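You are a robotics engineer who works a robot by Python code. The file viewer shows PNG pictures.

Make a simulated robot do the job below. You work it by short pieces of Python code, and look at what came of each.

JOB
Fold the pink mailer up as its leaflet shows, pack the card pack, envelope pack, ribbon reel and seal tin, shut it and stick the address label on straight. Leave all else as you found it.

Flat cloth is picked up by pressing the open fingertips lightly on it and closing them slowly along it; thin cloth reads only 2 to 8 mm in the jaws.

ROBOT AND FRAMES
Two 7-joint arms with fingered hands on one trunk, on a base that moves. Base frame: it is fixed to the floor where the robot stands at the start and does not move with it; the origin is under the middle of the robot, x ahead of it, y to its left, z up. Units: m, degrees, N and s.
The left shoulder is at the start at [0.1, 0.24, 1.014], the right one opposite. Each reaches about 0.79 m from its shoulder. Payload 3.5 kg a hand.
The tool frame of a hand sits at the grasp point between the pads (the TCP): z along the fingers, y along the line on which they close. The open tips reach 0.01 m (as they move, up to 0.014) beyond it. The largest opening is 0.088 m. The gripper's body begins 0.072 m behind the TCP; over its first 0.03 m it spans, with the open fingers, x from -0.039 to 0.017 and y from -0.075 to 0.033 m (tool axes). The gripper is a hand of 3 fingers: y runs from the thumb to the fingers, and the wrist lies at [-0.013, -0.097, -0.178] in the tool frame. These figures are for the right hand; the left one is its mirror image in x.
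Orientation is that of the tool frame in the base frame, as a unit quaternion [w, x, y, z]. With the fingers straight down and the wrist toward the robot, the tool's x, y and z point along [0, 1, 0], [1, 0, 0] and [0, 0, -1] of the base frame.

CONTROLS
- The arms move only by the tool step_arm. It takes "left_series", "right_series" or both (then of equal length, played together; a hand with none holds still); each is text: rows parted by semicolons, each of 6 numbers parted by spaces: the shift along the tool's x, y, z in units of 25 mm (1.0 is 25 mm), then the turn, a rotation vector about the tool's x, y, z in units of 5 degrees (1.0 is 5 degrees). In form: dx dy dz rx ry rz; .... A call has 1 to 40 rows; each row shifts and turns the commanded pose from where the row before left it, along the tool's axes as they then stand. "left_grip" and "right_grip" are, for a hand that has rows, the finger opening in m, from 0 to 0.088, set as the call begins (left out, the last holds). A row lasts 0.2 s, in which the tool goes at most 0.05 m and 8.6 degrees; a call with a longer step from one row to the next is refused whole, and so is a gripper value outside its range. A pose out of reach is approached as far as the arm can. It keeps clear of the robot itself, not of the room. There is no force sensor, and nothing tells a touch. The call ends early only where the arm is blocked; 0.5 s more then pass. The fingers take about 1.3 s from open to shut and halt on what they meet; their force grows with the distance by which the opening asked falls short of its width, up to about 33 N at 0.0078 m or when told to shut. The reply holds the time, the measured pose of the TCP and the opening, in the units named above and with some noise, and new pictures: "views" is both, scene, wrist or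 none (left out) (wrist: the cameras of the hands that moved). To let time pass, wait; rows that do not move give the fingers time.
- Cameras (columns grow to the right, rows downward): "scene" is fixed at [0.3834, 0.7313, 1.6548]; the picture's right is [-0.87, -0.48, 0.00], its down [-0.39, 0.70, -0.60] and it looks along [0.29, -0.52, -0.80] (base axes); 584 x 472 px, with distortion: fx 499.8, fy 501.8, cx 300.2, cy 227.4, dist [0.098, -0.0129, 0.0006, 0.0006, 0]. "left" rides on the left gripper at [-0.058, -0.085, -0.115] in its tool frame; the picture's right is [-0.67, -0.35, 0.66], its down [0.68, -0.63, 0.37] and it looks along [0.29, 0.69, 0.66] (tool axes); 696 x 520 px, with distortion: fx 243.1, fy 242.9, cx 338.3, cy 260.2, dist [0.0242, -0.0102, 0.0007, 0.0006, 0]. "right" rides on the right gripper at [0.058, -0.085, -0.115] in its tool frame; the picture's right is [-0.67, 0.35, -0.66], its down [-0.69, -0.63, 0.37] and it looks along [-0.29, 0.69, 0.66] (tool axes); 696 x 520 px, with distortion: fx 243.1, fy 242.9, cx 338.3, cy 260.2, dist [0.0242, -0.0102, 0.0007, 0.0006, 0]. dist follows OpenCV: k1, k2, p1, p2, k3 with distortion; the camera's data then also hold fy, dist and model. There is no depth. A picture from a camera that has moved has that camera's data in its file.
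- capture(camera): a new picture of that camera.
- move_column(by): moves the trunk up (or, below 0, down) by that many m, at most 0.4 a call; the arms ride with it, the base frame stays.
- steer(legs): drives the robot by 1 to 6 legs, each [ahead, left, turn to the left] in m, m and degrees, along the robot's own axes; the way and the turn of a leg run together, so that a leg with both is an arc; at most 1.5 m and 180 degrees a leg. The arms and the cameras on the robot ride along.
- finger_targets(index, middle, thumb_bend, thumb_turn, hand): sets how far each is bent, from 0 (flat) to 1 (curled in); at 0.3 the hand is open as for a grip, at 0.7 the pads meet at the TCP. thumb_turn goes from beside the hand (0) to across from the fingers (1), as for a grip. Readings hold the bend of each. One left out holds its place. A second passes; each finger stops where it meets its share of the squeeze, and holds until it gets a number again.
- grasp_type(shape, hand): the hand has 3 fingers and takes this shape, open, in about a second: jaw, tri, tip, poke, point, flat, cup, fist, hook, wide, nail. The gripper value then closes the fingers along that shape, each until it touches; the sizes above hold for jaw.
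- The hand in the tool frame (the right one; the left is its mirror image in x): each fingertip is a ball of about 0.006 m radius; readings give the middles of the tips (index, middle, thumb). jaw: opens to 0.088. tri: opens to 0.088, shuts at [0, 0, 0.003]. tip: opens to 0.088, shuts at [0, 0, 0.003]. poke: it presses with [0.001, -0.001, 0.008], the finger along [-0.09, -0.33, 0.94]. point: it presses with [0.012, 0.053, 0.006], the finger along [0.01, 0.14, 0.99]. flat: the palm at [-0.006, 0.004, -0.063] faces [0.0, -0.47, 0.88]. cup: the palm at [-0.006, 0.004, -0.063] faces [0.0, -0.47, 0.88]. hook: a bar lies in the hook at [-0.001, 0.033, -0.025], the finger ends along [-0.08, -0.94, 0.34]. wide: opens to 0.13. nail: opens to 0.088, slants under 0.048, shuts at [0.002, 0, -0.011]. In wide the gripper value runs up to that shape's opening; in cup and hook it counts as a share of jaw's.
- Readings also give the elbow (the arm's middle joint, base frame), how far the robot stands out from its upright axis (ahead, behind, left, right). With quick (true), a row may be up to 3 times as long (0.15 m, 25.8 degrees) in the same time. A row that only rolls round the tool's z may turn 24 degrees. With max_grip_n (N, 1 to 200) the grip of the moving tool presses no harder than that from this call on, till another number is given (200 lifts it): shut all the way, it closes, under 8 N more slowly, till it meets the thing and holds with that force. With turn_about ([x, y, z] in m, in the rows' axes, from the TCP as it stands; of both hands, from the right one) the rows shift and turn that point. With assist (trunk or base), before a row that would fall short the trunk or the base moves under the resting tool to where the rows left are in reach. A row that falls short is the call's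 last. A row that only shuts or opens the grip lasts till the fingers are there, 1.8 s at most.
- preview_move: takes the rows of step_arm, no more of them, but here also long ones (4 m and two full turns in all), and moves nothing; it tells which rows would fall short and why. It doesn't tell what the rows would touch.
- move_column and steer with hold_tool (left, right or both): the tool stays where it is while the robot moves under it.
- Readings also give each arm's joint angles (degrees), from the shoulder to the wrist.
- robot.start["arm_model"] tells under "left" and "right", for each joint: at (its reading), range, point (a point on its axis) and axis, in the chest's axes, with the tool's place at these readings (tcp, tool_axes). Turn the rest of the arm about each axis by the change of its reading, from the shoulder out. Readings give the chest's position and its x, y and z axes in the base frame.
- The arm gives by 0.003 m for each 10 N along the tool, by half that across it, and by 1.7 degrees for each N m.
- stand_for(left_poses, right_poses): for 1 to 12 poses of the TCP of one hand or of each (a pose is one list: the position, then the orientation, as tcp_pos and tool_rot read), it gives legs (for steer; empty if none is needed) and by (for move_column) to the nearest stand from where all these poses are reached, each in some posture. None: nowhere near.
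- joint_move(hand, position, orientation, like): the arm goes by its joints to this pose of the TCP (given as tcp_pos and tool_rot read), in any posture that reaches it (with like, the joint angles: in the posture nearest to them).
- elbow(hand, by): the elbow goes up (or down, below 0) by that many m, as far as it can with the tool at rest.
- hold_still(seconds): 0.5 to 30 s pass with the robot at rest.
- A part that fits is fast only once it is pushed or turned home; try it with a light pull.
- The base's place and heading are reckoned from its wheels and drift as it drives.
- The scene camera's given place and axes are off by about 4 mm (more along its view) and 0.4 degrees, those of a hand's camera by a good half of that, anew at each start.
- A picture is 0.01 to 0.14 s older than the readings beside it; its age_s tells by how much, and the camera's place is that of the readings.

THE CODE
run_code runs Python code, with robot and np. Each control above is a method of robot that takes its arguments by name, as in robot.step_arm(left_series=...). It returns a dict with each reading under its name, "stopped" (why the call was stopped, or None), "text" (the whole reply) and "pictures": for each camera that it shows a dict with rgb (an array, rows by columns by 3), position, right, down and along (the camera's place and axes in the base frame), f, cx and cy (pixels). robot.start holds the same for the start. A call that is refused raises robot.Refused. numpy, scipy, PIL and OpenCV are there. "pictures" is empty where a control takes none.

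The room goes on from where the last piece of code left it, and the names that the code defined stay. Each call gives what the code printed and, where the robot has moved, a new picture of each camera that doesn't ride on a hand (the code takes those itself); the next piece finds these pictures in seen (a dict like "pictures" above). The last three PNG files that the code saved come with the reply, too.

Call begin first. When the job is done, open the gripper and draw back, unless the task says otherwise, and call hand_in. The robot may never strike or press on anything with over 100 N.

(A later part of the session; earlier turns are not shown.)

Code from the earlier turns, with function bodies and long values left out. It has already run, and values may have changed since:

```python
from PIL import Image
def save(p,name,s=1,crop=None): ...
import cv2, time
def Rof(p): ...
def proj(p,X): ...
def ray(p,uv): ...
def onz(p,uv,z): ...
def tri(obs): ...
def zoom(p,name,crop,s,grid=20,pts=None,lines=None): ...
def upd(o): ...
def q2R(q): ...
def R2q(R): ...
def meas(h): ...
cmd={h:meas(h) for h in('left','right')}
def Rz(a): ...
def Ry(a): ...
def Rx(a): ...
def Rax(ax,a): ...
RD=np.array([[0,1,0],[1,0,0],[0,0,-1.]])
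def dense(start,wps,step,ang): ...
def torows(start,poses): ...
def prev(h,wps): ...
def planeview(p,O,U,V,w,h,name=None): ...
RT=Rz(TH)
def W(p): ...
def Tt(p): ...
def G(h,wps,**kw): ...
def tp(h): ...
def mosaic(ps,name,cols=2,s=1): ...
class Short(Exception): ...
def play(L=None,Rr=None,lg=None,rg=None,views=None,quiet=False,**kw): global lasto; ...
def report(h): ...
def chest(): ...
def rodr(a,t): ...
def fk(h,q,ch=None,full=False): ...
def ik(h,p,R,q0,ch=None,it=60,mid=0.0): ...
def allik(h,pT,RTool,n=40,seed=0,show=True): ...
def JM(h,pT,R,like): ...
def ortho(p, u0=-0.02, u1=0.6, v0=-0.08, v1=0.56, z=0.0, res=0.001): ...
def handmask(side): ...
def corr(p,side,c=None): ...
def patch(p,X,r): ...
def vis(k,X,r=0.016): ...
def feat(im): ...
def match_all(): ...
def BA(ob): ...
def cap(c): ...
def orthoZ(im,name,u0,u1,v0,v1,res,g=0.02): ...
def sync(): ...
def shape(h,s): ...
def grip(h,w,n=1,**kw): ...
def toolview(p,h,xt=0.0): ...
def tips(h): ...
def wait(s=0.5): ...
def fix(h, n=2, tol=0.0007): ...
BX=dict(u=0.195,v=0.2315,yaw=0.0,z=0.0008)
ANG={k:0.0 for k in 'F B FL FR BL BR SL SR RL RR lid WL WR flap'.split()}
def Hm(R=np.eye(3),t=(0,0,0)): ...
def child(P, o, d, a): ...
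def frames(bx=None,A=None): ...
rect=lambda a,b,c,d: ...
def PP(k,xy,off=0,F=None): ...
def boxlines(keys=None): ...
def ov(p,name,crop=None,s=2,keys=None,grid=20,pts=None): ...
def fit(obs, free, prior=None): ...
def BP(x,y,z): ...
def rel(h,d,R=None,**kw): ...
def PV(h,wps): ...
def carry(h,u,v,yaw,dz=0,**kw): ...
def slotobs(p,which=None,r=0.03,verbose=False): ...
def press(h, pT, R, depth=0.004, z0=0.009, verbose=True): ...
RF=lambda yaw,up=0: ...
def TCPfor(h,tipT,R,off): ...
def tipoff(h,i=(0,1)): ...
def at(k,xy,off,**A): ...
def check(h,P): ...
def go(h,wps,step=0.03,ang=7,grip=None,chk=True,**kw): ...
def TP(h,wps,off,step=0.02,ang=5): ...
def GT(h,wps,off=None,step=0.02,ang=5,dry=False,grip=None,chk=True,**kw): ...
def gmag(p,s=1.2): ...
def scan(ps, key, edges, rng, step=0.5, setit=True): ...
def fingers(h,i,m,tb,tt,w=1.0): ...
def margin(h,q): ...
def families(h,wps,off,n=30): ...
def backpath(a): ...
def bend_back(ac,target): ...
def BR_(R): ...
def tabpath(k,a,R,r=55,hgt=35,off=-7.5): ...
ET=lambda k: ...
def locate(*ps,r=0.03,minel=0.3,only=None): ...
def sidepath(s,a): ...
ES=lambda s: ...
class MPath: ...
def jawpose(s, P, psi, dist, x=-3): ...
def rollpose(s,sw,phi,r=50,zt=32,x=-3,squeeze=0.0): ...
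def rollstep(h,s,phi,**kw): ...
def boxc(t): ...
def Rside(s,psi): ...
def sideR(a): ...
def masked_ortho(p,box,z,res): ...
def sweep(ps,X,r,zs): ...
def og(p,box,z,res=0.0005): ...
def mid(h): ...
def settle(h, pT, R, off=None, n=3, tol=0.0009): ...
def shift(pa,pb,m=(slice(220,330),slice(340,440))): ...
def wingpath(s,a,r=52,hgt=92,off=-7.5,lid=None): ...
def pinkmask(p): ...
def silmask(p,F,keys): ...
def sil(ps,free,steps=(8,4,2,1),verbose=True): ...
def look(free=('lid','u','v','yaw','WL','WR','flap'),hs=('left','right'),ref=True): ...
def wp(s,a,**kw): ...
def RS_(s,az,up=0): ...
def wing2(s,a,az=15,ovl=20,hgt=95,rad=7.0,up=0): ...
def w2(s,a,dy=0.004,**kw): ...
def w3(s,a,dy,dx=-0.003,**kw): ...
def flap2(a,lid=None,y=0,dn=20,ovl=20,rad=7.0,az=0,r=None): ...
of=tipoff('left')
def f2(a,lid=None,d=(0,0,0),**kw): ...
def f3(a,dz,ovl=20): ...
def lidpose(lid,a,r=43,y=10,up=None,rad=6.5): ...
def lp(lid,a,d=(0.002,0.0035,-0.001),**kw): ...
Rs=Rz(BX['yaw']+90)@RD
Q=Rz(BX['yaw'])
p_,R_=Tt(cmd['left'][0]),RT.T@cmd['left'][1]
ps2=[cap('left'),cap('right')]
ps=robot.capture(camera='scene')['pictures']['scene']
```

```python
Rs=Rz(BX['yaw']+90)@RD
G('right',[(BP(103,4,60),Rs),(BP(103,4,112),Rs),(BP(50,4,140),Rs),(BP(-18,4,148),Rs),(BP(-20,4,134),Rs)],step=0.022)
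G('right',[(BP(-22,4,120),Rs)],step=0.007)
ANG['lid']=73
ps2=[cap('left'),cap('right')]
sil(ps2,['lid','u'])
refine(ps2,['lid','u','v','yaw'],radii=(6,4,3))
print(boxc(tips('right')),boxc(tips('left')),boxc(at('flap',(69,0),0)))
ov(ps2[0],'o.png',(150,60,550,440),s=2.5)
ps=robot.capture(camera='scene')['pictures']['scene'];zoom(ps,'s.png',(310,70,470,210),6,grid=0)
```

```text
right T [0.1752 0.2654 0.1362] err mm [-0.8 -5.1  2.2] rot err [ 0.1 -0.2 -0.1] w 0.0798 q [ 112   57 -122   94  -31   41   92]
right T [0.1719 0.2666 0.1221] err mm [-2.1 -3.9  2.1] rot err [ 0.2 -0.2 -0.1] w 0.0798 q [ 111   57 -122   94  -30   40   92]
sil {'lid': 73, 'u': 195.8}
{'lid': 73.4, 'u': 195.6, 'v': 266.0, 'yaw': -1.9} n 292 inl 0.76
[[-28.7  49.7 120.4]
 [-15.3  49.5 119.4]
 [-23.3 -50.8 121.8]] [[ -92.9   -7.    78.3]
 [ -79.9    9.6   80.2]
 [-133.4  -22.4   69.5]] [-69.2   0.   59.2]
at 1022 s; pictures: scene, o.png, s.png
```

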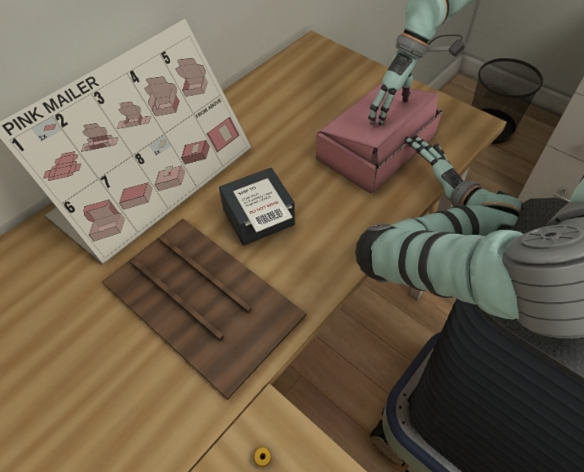

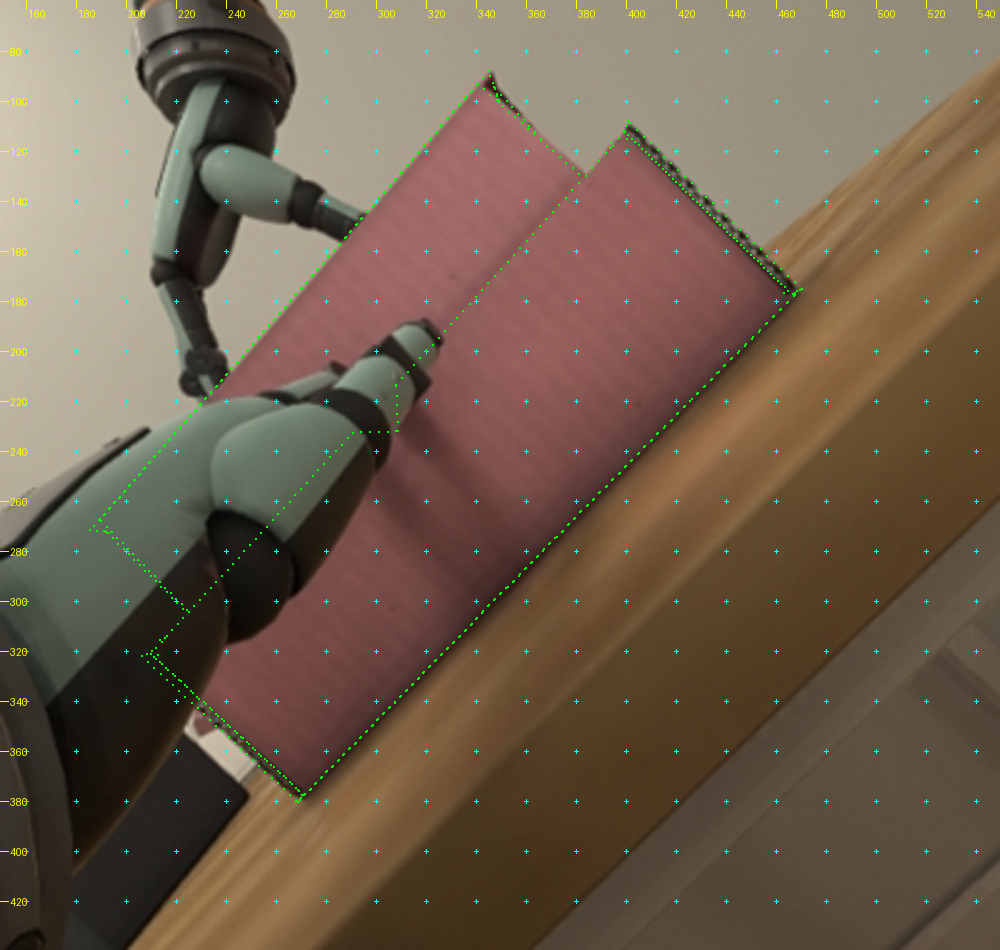

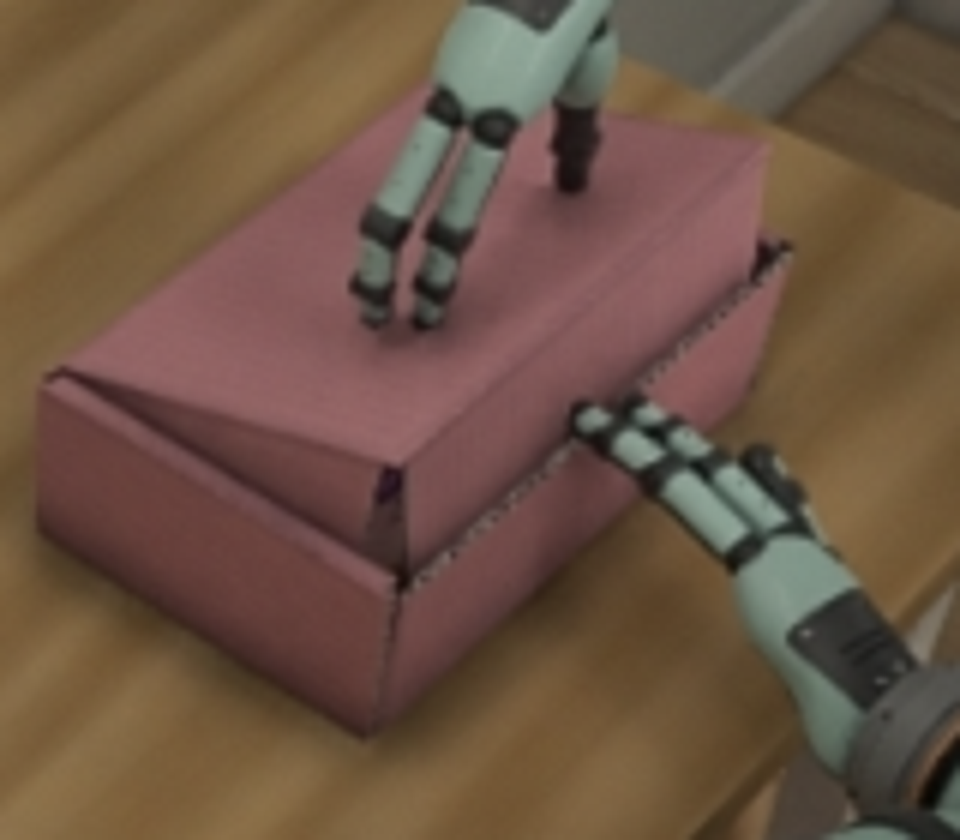

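```python
p_,R_=Tt(cmd['left'][0]),RT.T@cmd['left'][1]
G('left',[(p_+Q@np.array([-0.015,0,0.003]),R_),(p_+Q@np.array([-0.03,0.01,0.05]),RF(BX['yaw']-10,0))],step=0.008,ang=3)
G('right',[(BP(-25,4,103),Rs),(BP(-26,4,89),Rs)],step=0.005)
ANG['lid']=90;ANG['flap']=92
ps2=[cap('left'),cap('right')]
sil(ps2,['lid','u'])
print(boxc(tips('right')),boxc(tips('left')))
ov(ps2[0],'o.png',(150,60,600,480),s=2.5);ov(ps2[1],'o2.png',s=1.5)
ps=robot.capture(camera='scene')['pictures']['scene'];zoom(ps,'s.png',(310,70,470,210),6,grid=0)
```

```text
left T [0.032  0.2951 0.0552] err mm [-3.3 -0.8 -4.6] rot err [ 0.6 -0.1 -0.5] w 0.0 q [  56    9  -85  115   29 -131  134]
right T [0.1698 0.2678 0.0899] err mm [ 0.1 -3.1  0.9] rot err [ 0.4 -0.1 -0.2] w 0.0803 q [ 107   55 -121   94  -30   36   91]
sil {'lid': 91, 'u': 198.6}
[[-33.7  50.7  88. ]
 [-20.3  50.5  87.2]
 [-29.  -49.6  88.7]] [[-108.8    0.6  113.1]
 [ -95.8   18.1  112.2]
 [-150.2  -14.9  113.8]]
at 1031 s; pictures: scene, o.png, o2.png, s.png
```

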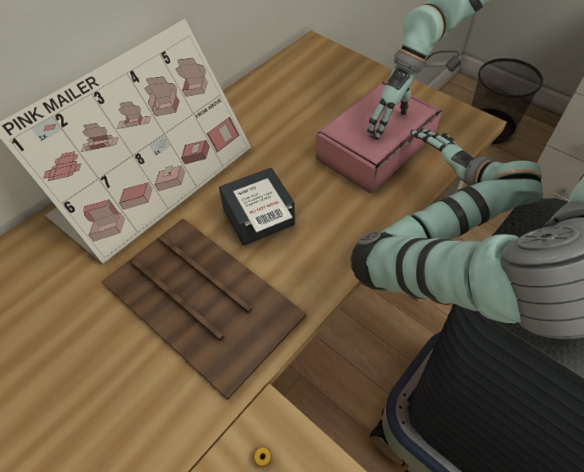

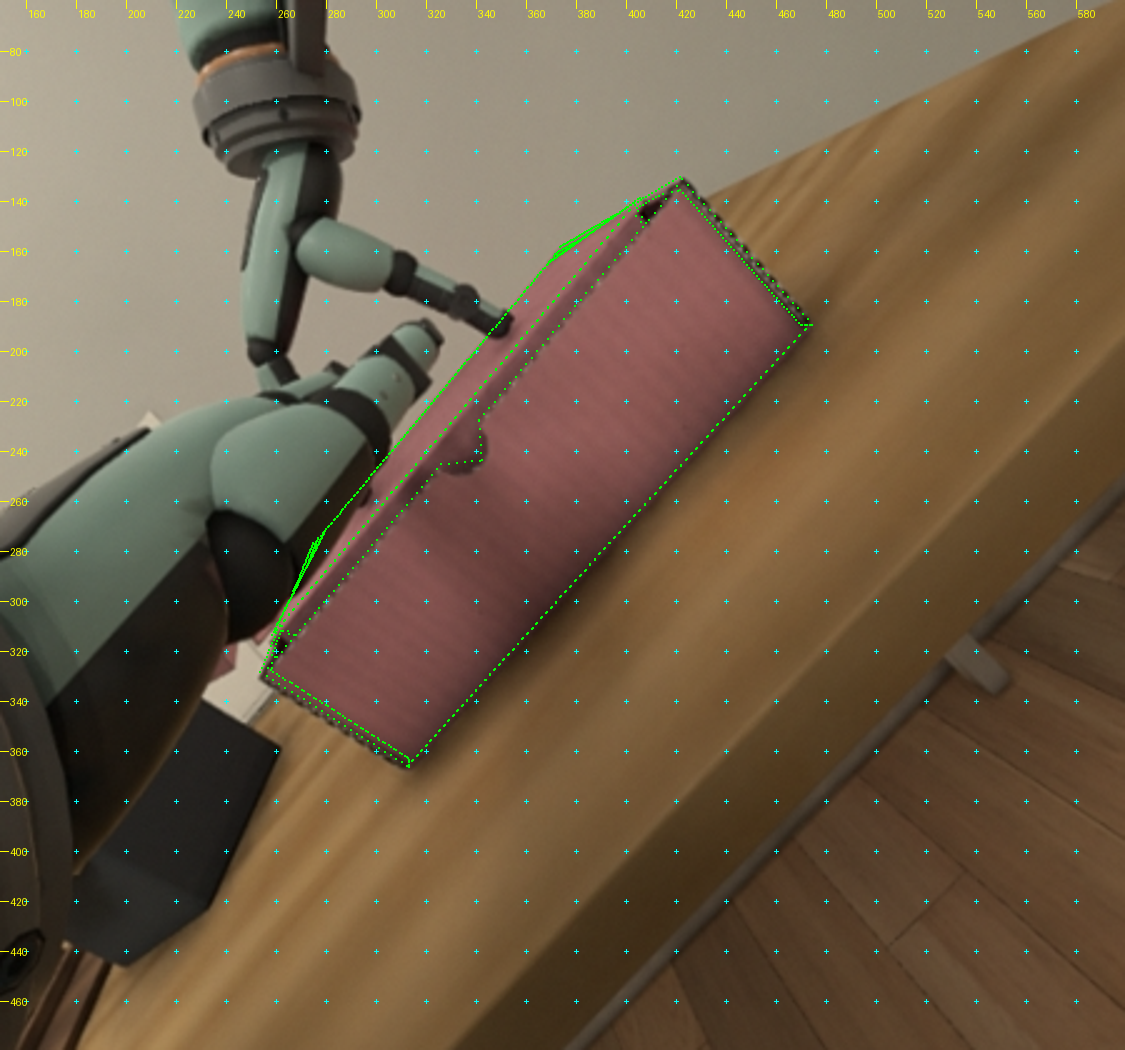

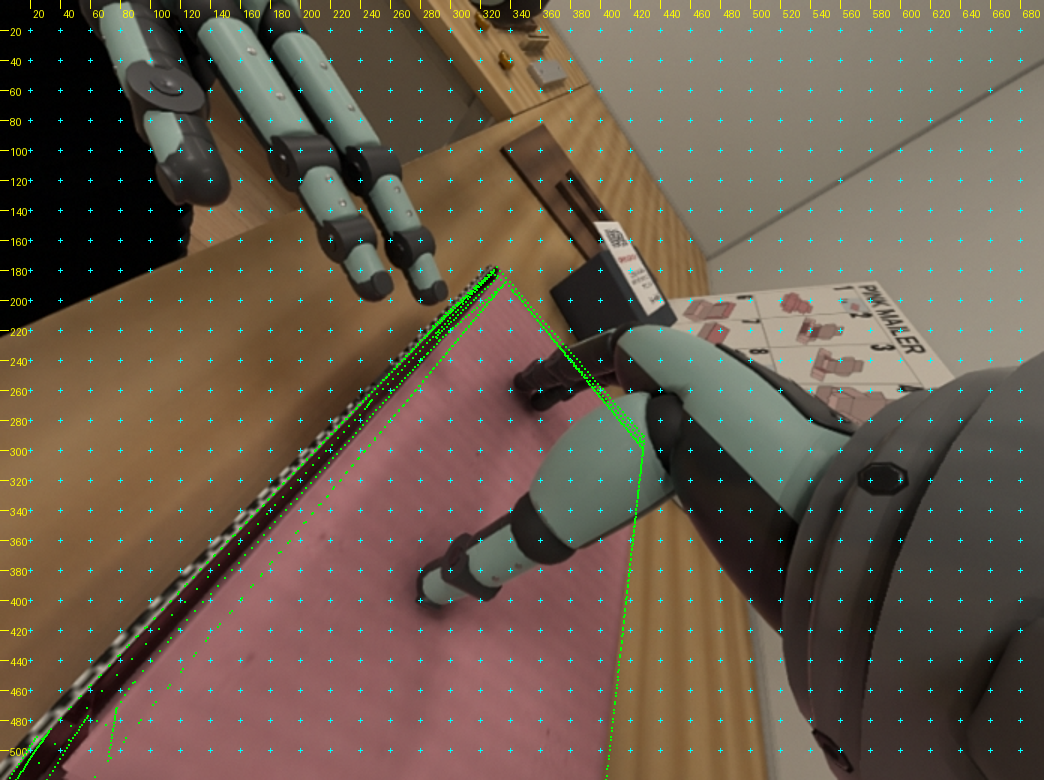

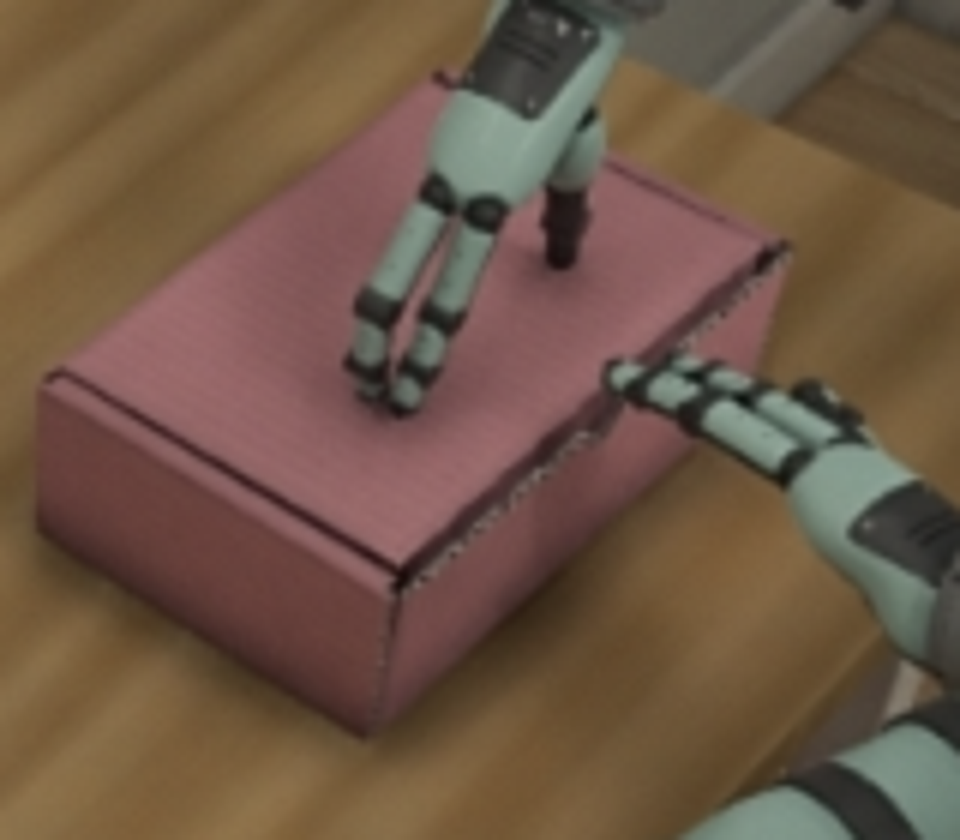

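```python
BX['u']=0.1956
G('right',[(BP(-26,4,84.5),Rs)],step=0.003)
print(boxc(tips('right')))
pa=cap('left')
G('right',[(BP(-26,4,92),Rs),(BP(-26,4,125),Rs)],step=0.006)
pb=cap('left')
wait(8)
pc_=cap('left');pr=cap('right')
ims=[Image.fromarray(q['rgb']).crop((240,110,500,380)).resize((780,810),Image.BICUBIC) for q in (pa,pb,pc_)]
M=Image.new('RGB',(2340,810));[M.paste(im,(780*i,0)) for i,im in enumerate(ims)];M.save('m.png')
refine([pc_,pr],['lid','u','v','yaw','B','F'],radii=(5,4,3))
ov(pr,'o2.png',s=1.5)
ps=robot.capture(camera='scene')['pictures']['scene'];zoom(ps,'s.png',(310,70,470,210),6,grid=0)
```

```text
right T [0.1701 0.2686 0.0863] err mm [ 0.3 -2.3  1.8] rot err [ 0.4 -0.1 -0.2] w 0.0809 q [ 106   55 -121   94  -30   36   91]
[[-30.5  51.6  84.4]
 [-17.1  51.4  83.6]
 [-25.8 -48.8  85.1]]
right T [0.1681 0.2681 0.1255] err mm [-1.6 -2.8  0.5] rot err [ 0.2 -0.1 -0.2] w 0.0809 q [ 112   57 -122   96  -31   39   93]
{'lid': 90.8, 'u': 196.5, 'v': 265.4, 'yaw': -2.0, 'B': 87.6, 'F': 88.9} n 371 inl 0.86
at 1048 s; pictures: scene, o2.png, s.png
```

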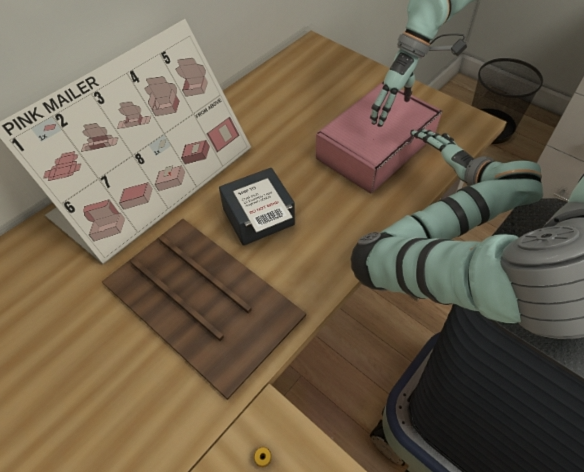

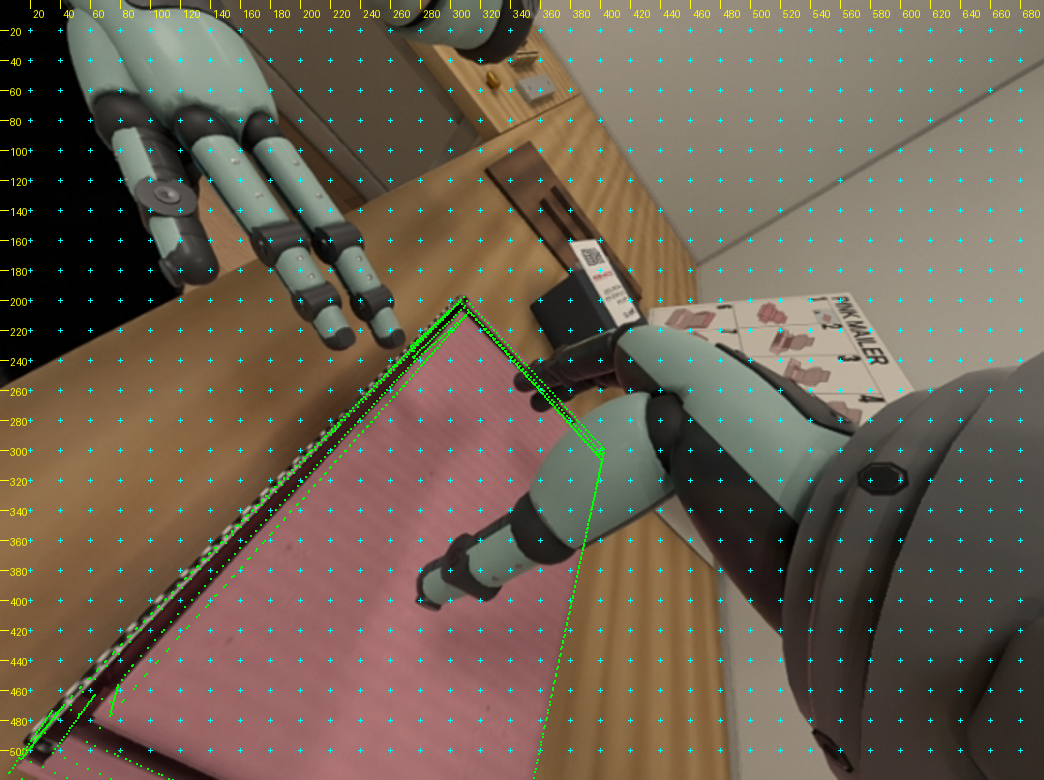

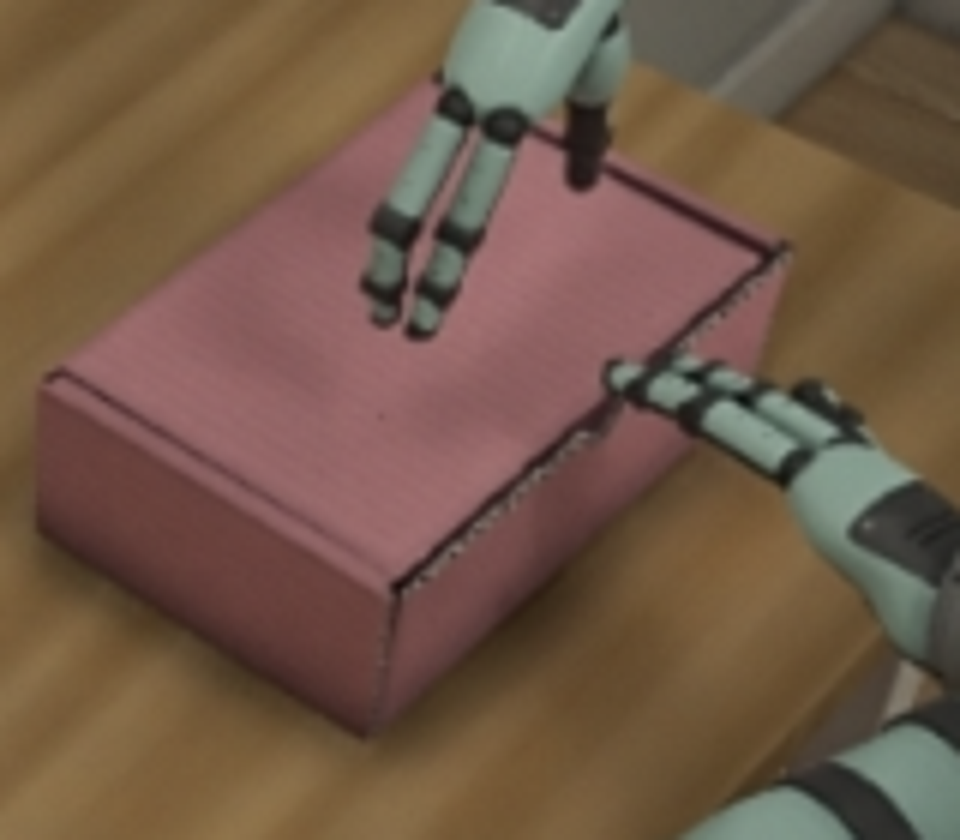

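```python
M.resize((1560,540)).save('m.png')
p_,R_=Tt(cmd['right'][0]),RT.T@cmd['right'][1]
G('right',[(p_+[0,-0.02,0.04],R_),((0.15,0.13,0.19),Rz(75)@RD)],step=0.02)
GT('left',[((0.09,0.36,0.17),RF(-12,-10)),((0.13,0.55,0.20),RF(-5,-28))],of,step=0.018,ang=4)
shape('left','jaw')
D={}
D['a']=cap('left')
save(D['a'],'l.png',2)
```

```text
right T [0.1482 0.125  0.1891] err mm [-1.8 -5.  -0.9] rot err [ 0.3 -0.  -0.1] w 0.0809 q [ 121   82 -128  102  -41   50   96]
left hand would fall short: row 10, 11, 12, 13, 14, 15, 16, 17 (row 10: joint 4 at its end (1 is at the shoulder); short by 0.005 m and 1.0 degrees; another posture of the arm reaches the last pose; with assist the robot looks for a place from which the rows are in reach)
left fingertips at the last pose, as now bent (base frame): [[0.636, 0.165, 1.022], [0.649, 0.181, 1.017], [0.597, 0.152, 1.04]]
Traceback (most recent call last):
  File "code157", line 4, in <module>
    GT('left',[((0.09,0.36,0.17),RF(-12,-10)),((0.13,0.55,0.20),RF(-5,-28))],of,step=0.018,ang=4)
    ~~^^^^^^^^^^^^^^^^^^^^^^^^^^^^^^^^^^^^^^^^^^^^^^^^^^^^^^^^^^^^^^^^^^^^^^^^^^^^^^^^^^^^^^^^^^^
  File "code41", line 16, in GT
    if chk and not check(h,P): raise Short('preview')
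                               ^^^^^^^^^^^^^^^^^^^^^^
Short: preview
at 1054 s; pictures: scene, m.png
```

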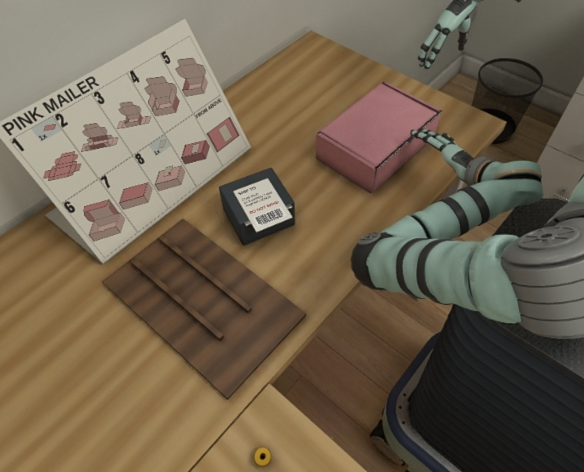

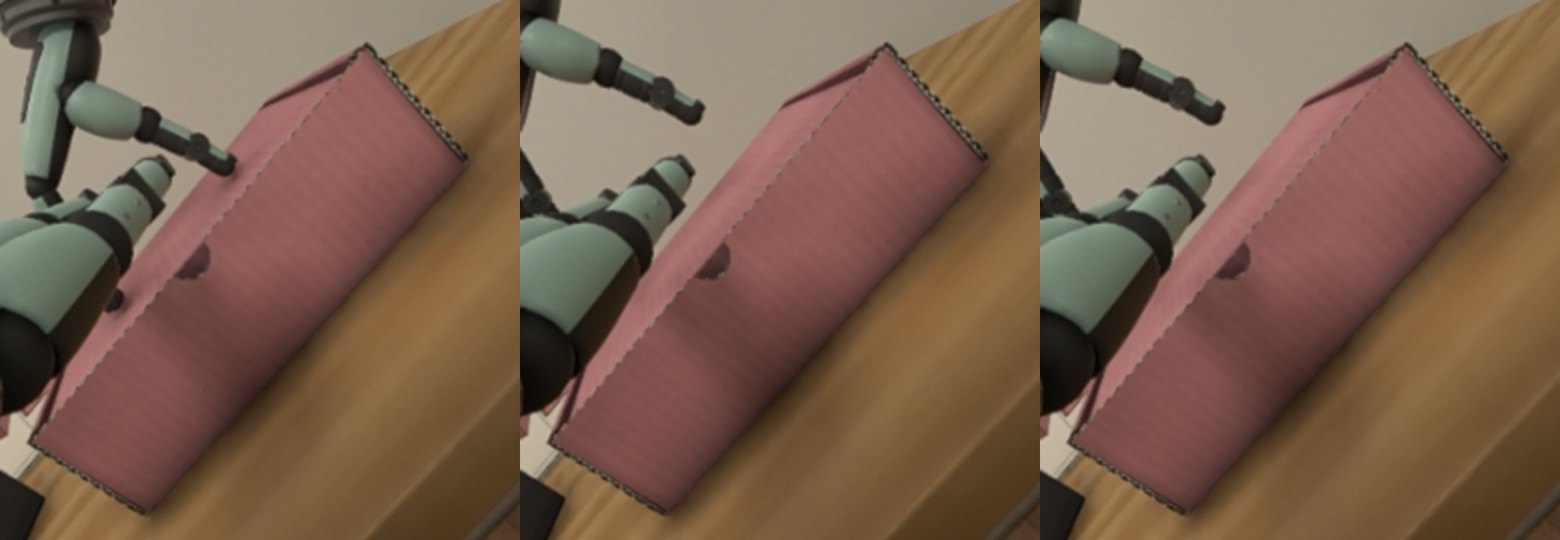

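```python
GT('left',[((0.11,0.33,0.17),RF(-12,-10)),((0.20,0.40,0.21),RF(-5,-25)),((0.30,0.50,0.21),RF(0,-25))],of,step=0.018,ang=4)
shape('left','jaw')
D={}
D['a']=cap('left')
save(D['a'],'l.png',2)
```

```text
left T [0.2164 0.4982 0.1874] err mm [-0.1 -2.5  1.3] rot err [ 0.3  0.1 -0.2] w 0.0 q [  61   34  -34  109   76 -127  100]
jaw [0.3, 0.28, 0.33, 0.88] [[-0.0043, 0.0503, 0.0026], [0.0088, 0.0527, 0.0029], [-0.008, -0.0435, 0.0038]]
at 1062 s; pictures: scene, l.png
```

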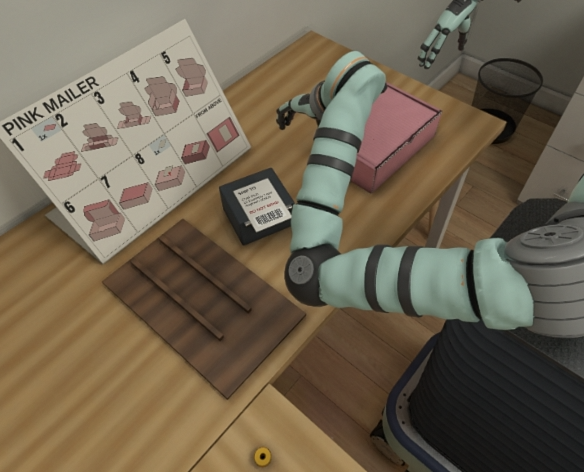

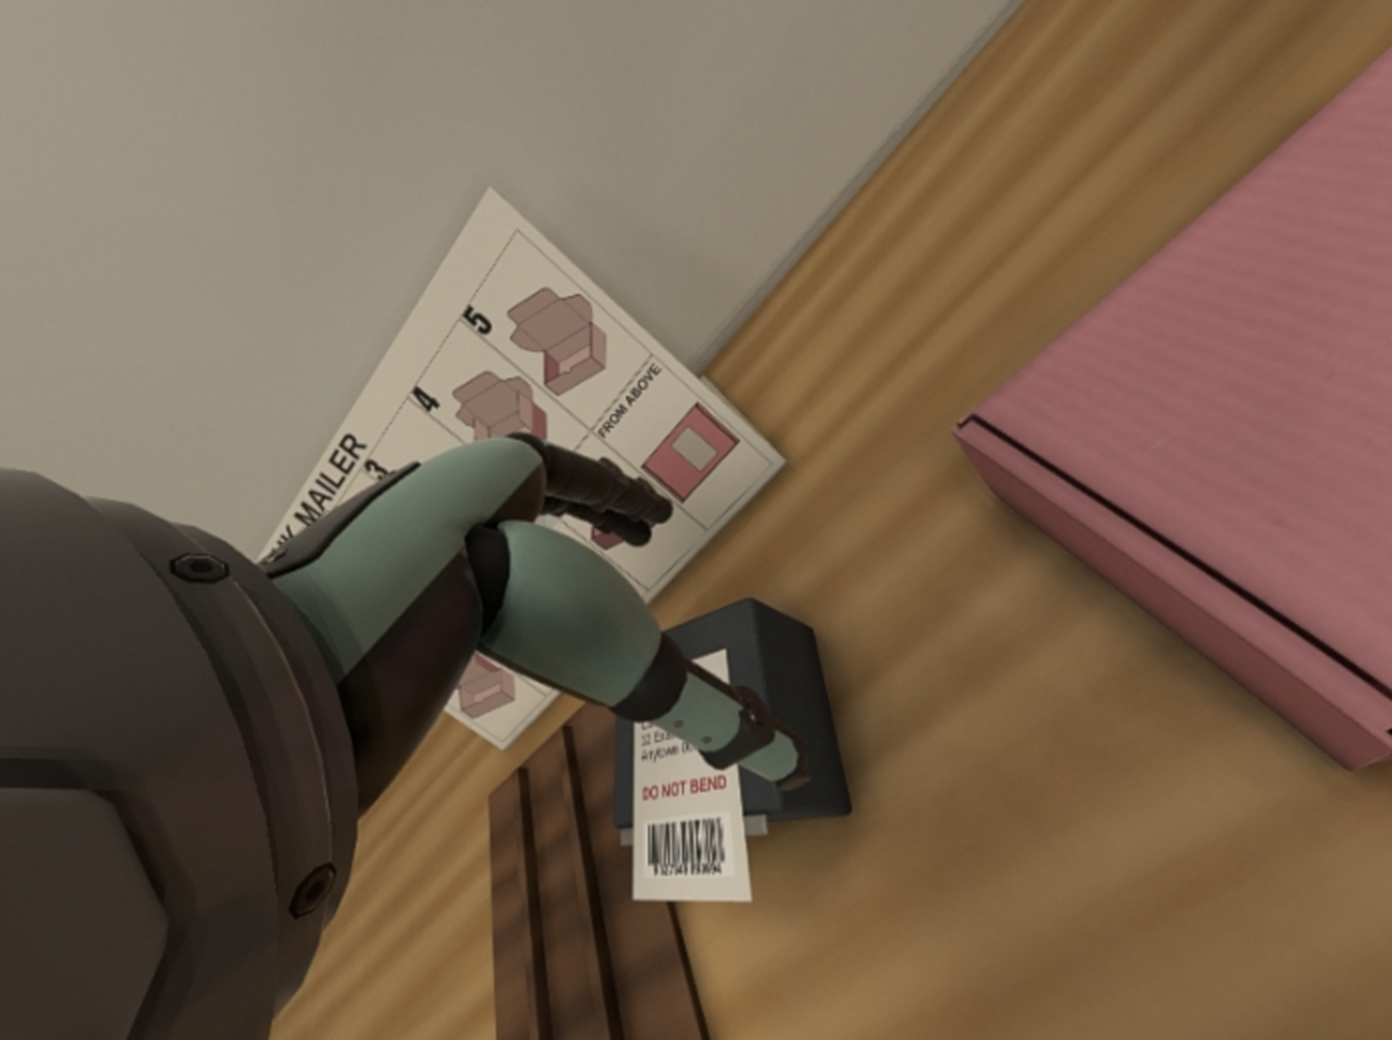

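```python
G('left',[((0.28,0.55,0.18),RD),((0.375,0.575,0.14),RD)],step=0.015)
D['b']=cap('left')
G('left',[((0.30,0.68,0.17),RD)],step=0.015)
D['c']=cap('left')
G('left',[((0.22,0.71,0.135),RD)],step=0.015)
D['d']=cap('left')
save(D['b'],'l.png',2);save(D['c'],'l2.png',2);save(D['d'],'l3.png',2)
```

```text
left T [0.375  0.5706 0.1408] err mm [ 0.  -4.4  0.8] rot err [ 0.4 -0.3 -0.4] w 0.0803 q [ 70  30 -31  61  61 -88  55]
left T [0.3014 0.6787 0.1694] err mm [ 1.4 -1.3 -0.6] rot err [ 0.3 -0.4 -0.3] w 0.0803 q [ 55  48 -22  87  74 -99  58]
left T [0.2195 0.7087 0.1366] err mm [-0.5 -1.3  1.6] rot err [ 0.3 -0.4 -0.3] w 0.0803 q [ 38  58 -17 107  76 -97  64]
at 1073 s; pictures: scene, l.png, l2.png, l3.png
```

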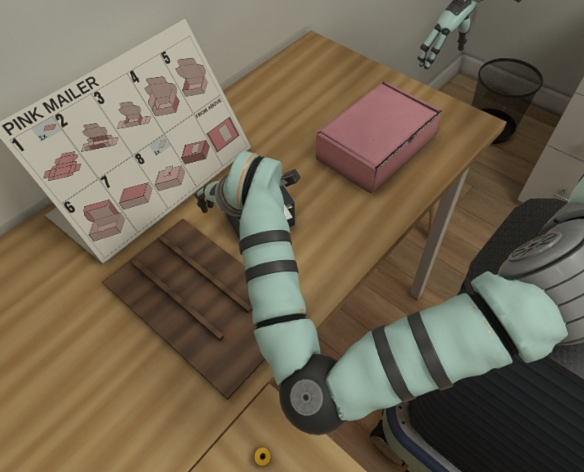

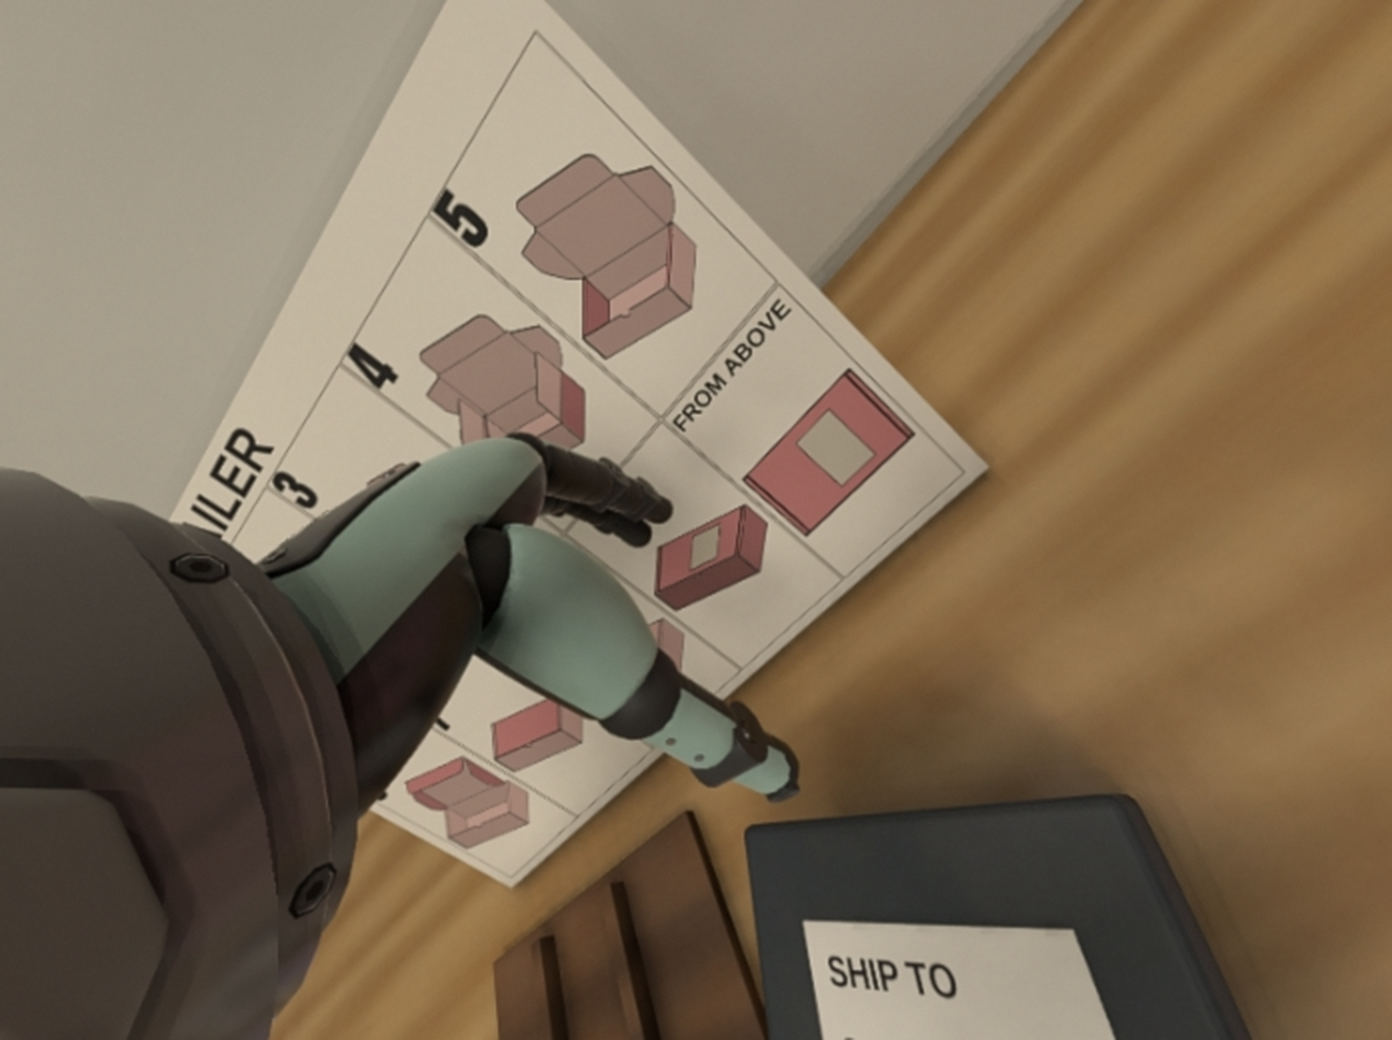

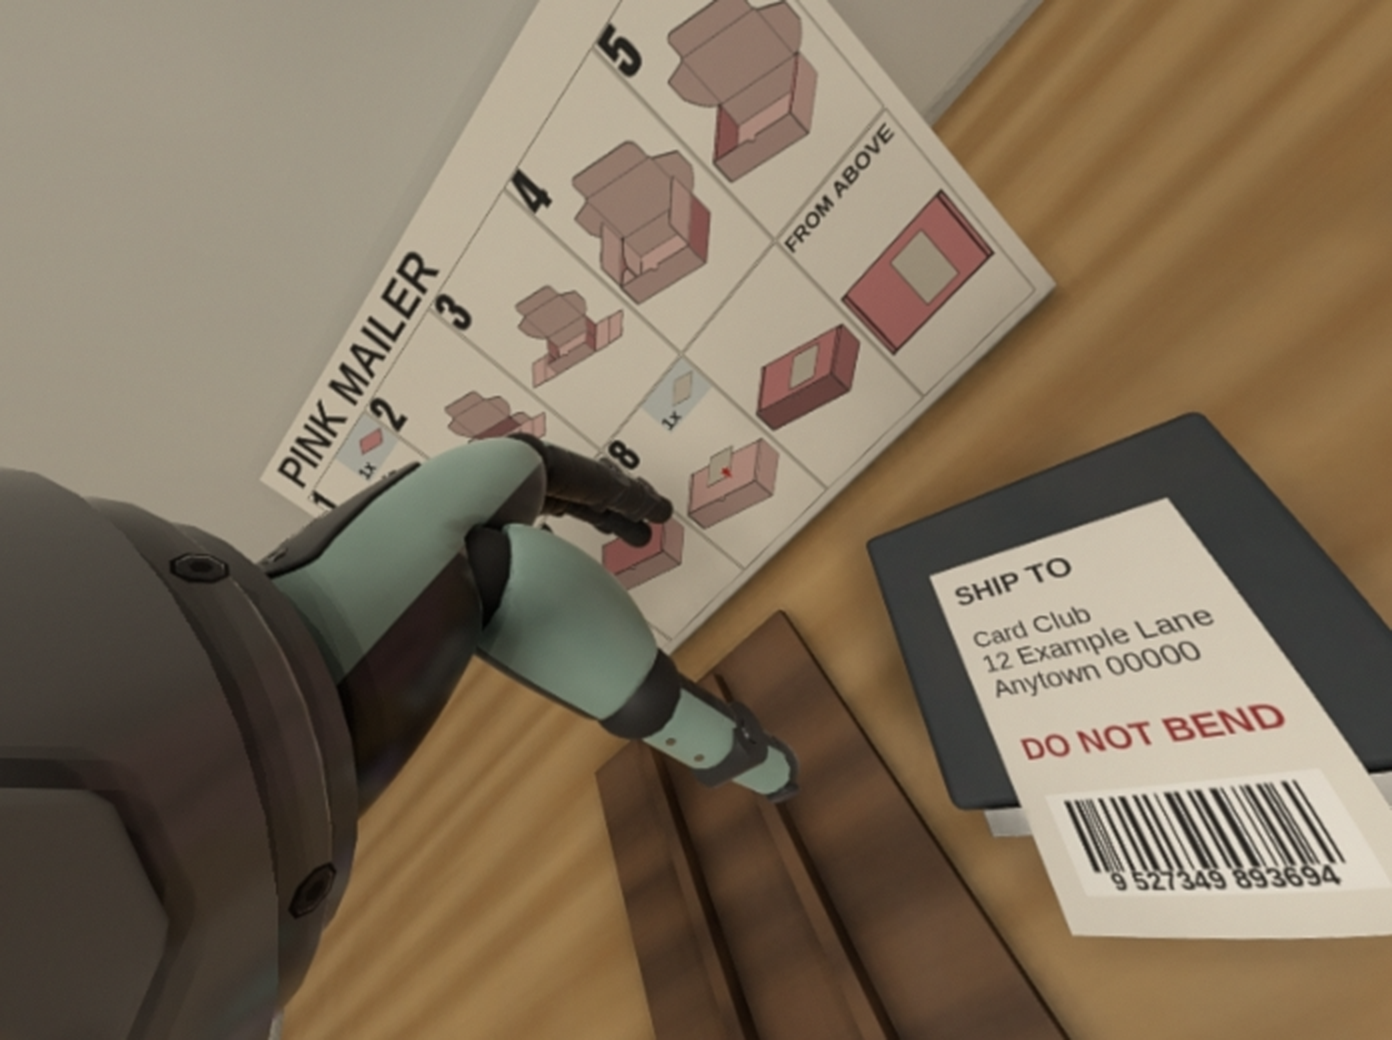

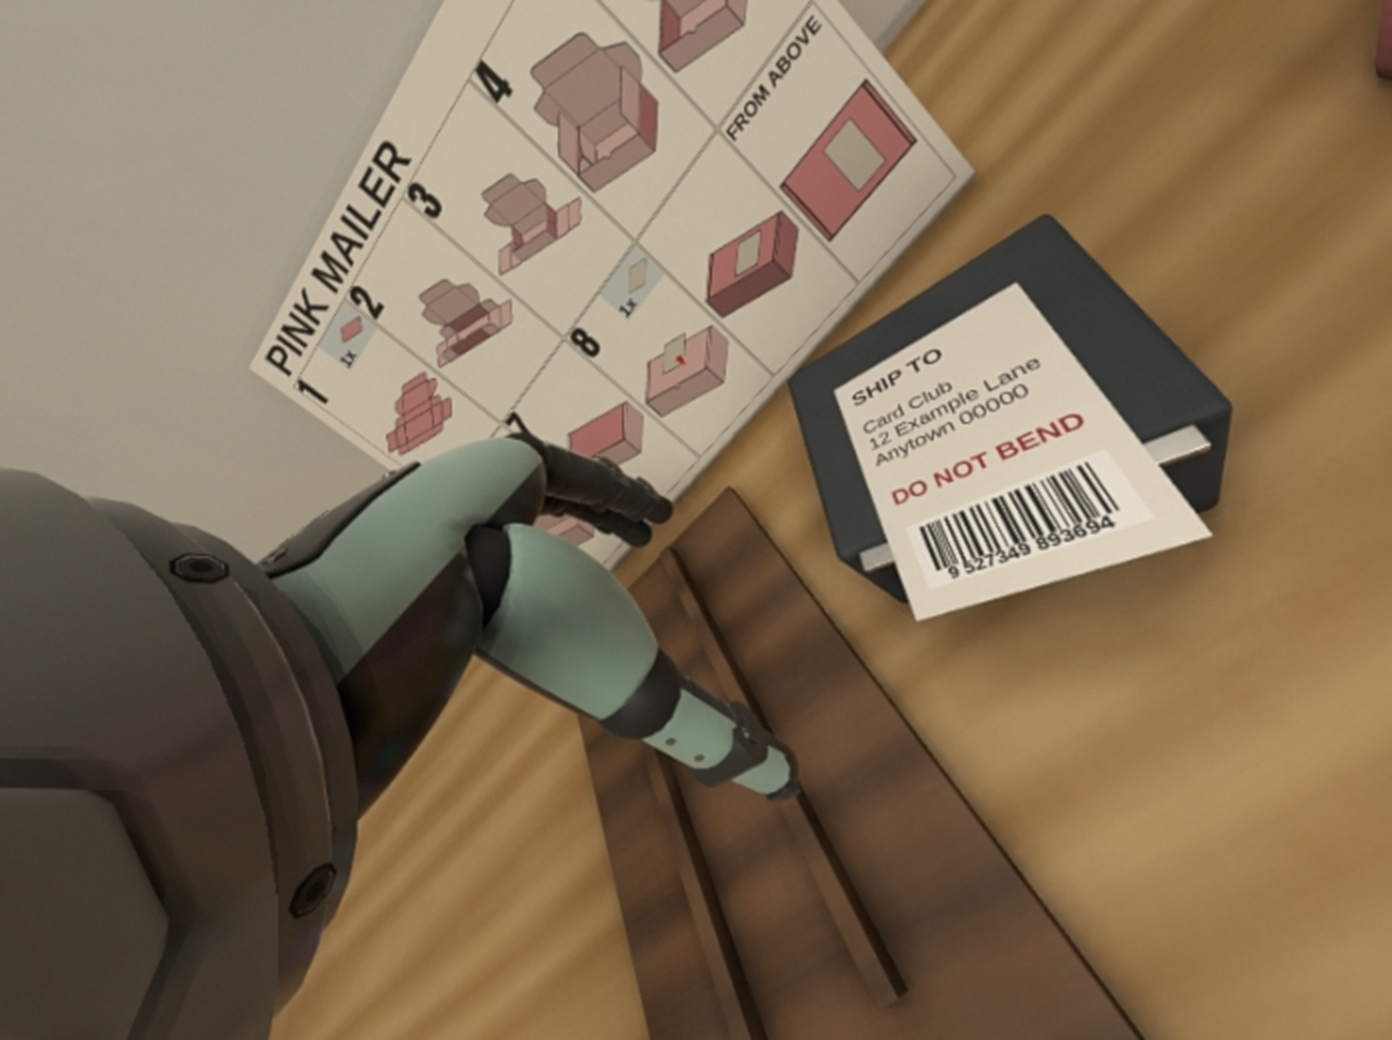

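```python
def px(x,y): return ((x+0.5)/2-0.5,(y+0.5)/2-0.5)
def rays(p,uv): 
    return np.array([np.ravel(ray(p,u)) for u in uv])
def trig(obs):
    A=np.zeros((3,3));b=np.zeros(3)
    for p,uv in obs:
        d=np.ravel(ray(p,uv));d=d/np.linalg.norm(d);M_=np.eye(3)-np.outer(d,d);A+=M_;b+=M_@np.array(p['position'])
    X=np.linalg.solve(A,b);return Tt(X),[round(float(np.linalg.norm(np.ravel(proj(p,[X]))-uv)),1) for p,uv in obs]
LC={'far L':[('b',803,921),('c',930,575),('d',834,390)],'far R':[('a',725,649),('b',1074,929),('c',1168,498),('d',1019,282)],
    'near L':[('a',633,899),('c',1072,935),('d',917,621)],'near R':[('a',751,900),('d',1212,536)],
    'disp far R':[('a',752,598),('b',1130,795),('c',1197,412),('d',1047,213)],'disp far L':[('b',745,829),('c',867,543),('d',789,380)],
    'bar L':[('a',622,843),('c',992,836),('d',866,570)],'bar R':[('a',767,833),('d',1210,445)],'disp near L':[('a',615,827),('c',955,806),('d',838,558)],'disp near R':[('a',780,808),('d',1230,402)],
    'box TL':[('b',744,480),('c',842,299),('d',781,186)],'box TR':[('b',850,369),('c',942,190),('d',867,80)],'box BR':[('b',914,434),('c',994,254),('d',917,141)],'box BL':[('b',808,536),('c',894,354),('d',830,241)]}
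PT={}
for k,o_ in LC.items():
    PT[k],e=trig([(D[n],px(x,y)) for n,x,y in o_]);print(k,np.round(PT[k],4),e)
# rectify the panel by a homography of undistorted rays
ims=[]
for n in 'bc':
    p=D[n];Rc=np.array([p['right'],p['down'],p['along']]);src=[]
    for k in ('box TL','box TR','box BR','box BL'):
        x,y=[(x,y) for m,x,y in LC[k] if m==n][0];d=Rc@np.ravel(ray(p,px(x,y)));src.append(d[:2]/d[2])
    dst=np.array([(0,0),(244,0),(244,162),(0,162)],float)
    Hh=cv2.getPerspectiveTransform(dst.astype(np.float32),np.array(src,np.float32))
    gx,gy=np.meshgrid(np.arange(-20,264,1/3),np.arange(-20,182,1/3));q_=np.stack([gx,gy,np.ones_like(gx)],-1)@Hh.T;q_/=q_[...,2:]
    uv=proj(p,np.array(p['position'])+q_.reshape(-1,3)@Rc).reshape(*gx.shape,2).astype(np.float32)
    ims.append(cv2.remap(p['rgb'],uv[...,0],uv[...,1],cv2.INTER_CUBIC))
Image.fromarray(np.hstack(ims)).save('m.png')
for im in ims:
    a=im.astype(float);g=a[...,1]
    row=g[250:350].mean(0);col=g[:,430:540].mean(1)
    th=(row[480]+row[200])/2;xs=np.where(row[120:740]>th)[0]+120;ys=np.where(col[80:520]>th)[0]+80
    print('label x',xs[0]/3-20,xs[-1]/3-20,'y',ys[0]/3-20,ys[-1]/3-20)
```

```text
far L [0.3041 0.6223 0.0749] [0.9, 0.5, 0.4]
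far R [0.2752 0.5515 0.0733] [0.6, 1.2, 1.4, 0.9]
near L [0.1991 0.6663 0.0721] [0.8, 2.4, 1.1]
near R [0.1705 0.595  0.0717] [0.3, 0.5]
disp far R [0.292  0.5214 0.07  ] [0.6, 5.7, 2.9, 2.3]
disp far L [0.3364 0.6315 0.0713] [0.6, 0.9, 0.6]
bar L [0.2267 0.6679 0.07  ] [0.8, 2.5, 1.2]
bar R [0.1885 0.5745 0.0707] [0.6, 1.0]
disp near L [0.2385 0.6728 0.0685] [1.1, 1.9, 2.3]
disp near R [0.1937 0.5625 0.0714] [1.0, 1.7]
box TL [0.4615 0.5452 0.0798] [0.8, 0.7, 0.4]
box TR [0.4628 0.4737 0.0793] [0.4, 0.4, 0.2]
box BR [0.4397 0.4735 0.0389] [0.4, 0.8, 0.5]
box BL [0.4385 0.545  0.0391] [1.0, 0.7, 0.3]
label x 104.66666666666667 176.33333333333334 y 22.666666666666664 135.0
label x 106.33333333333333 177.33333333333334 y 22.666666666666664 134.33333333333334
at 1073 s; pictures: m.png
```

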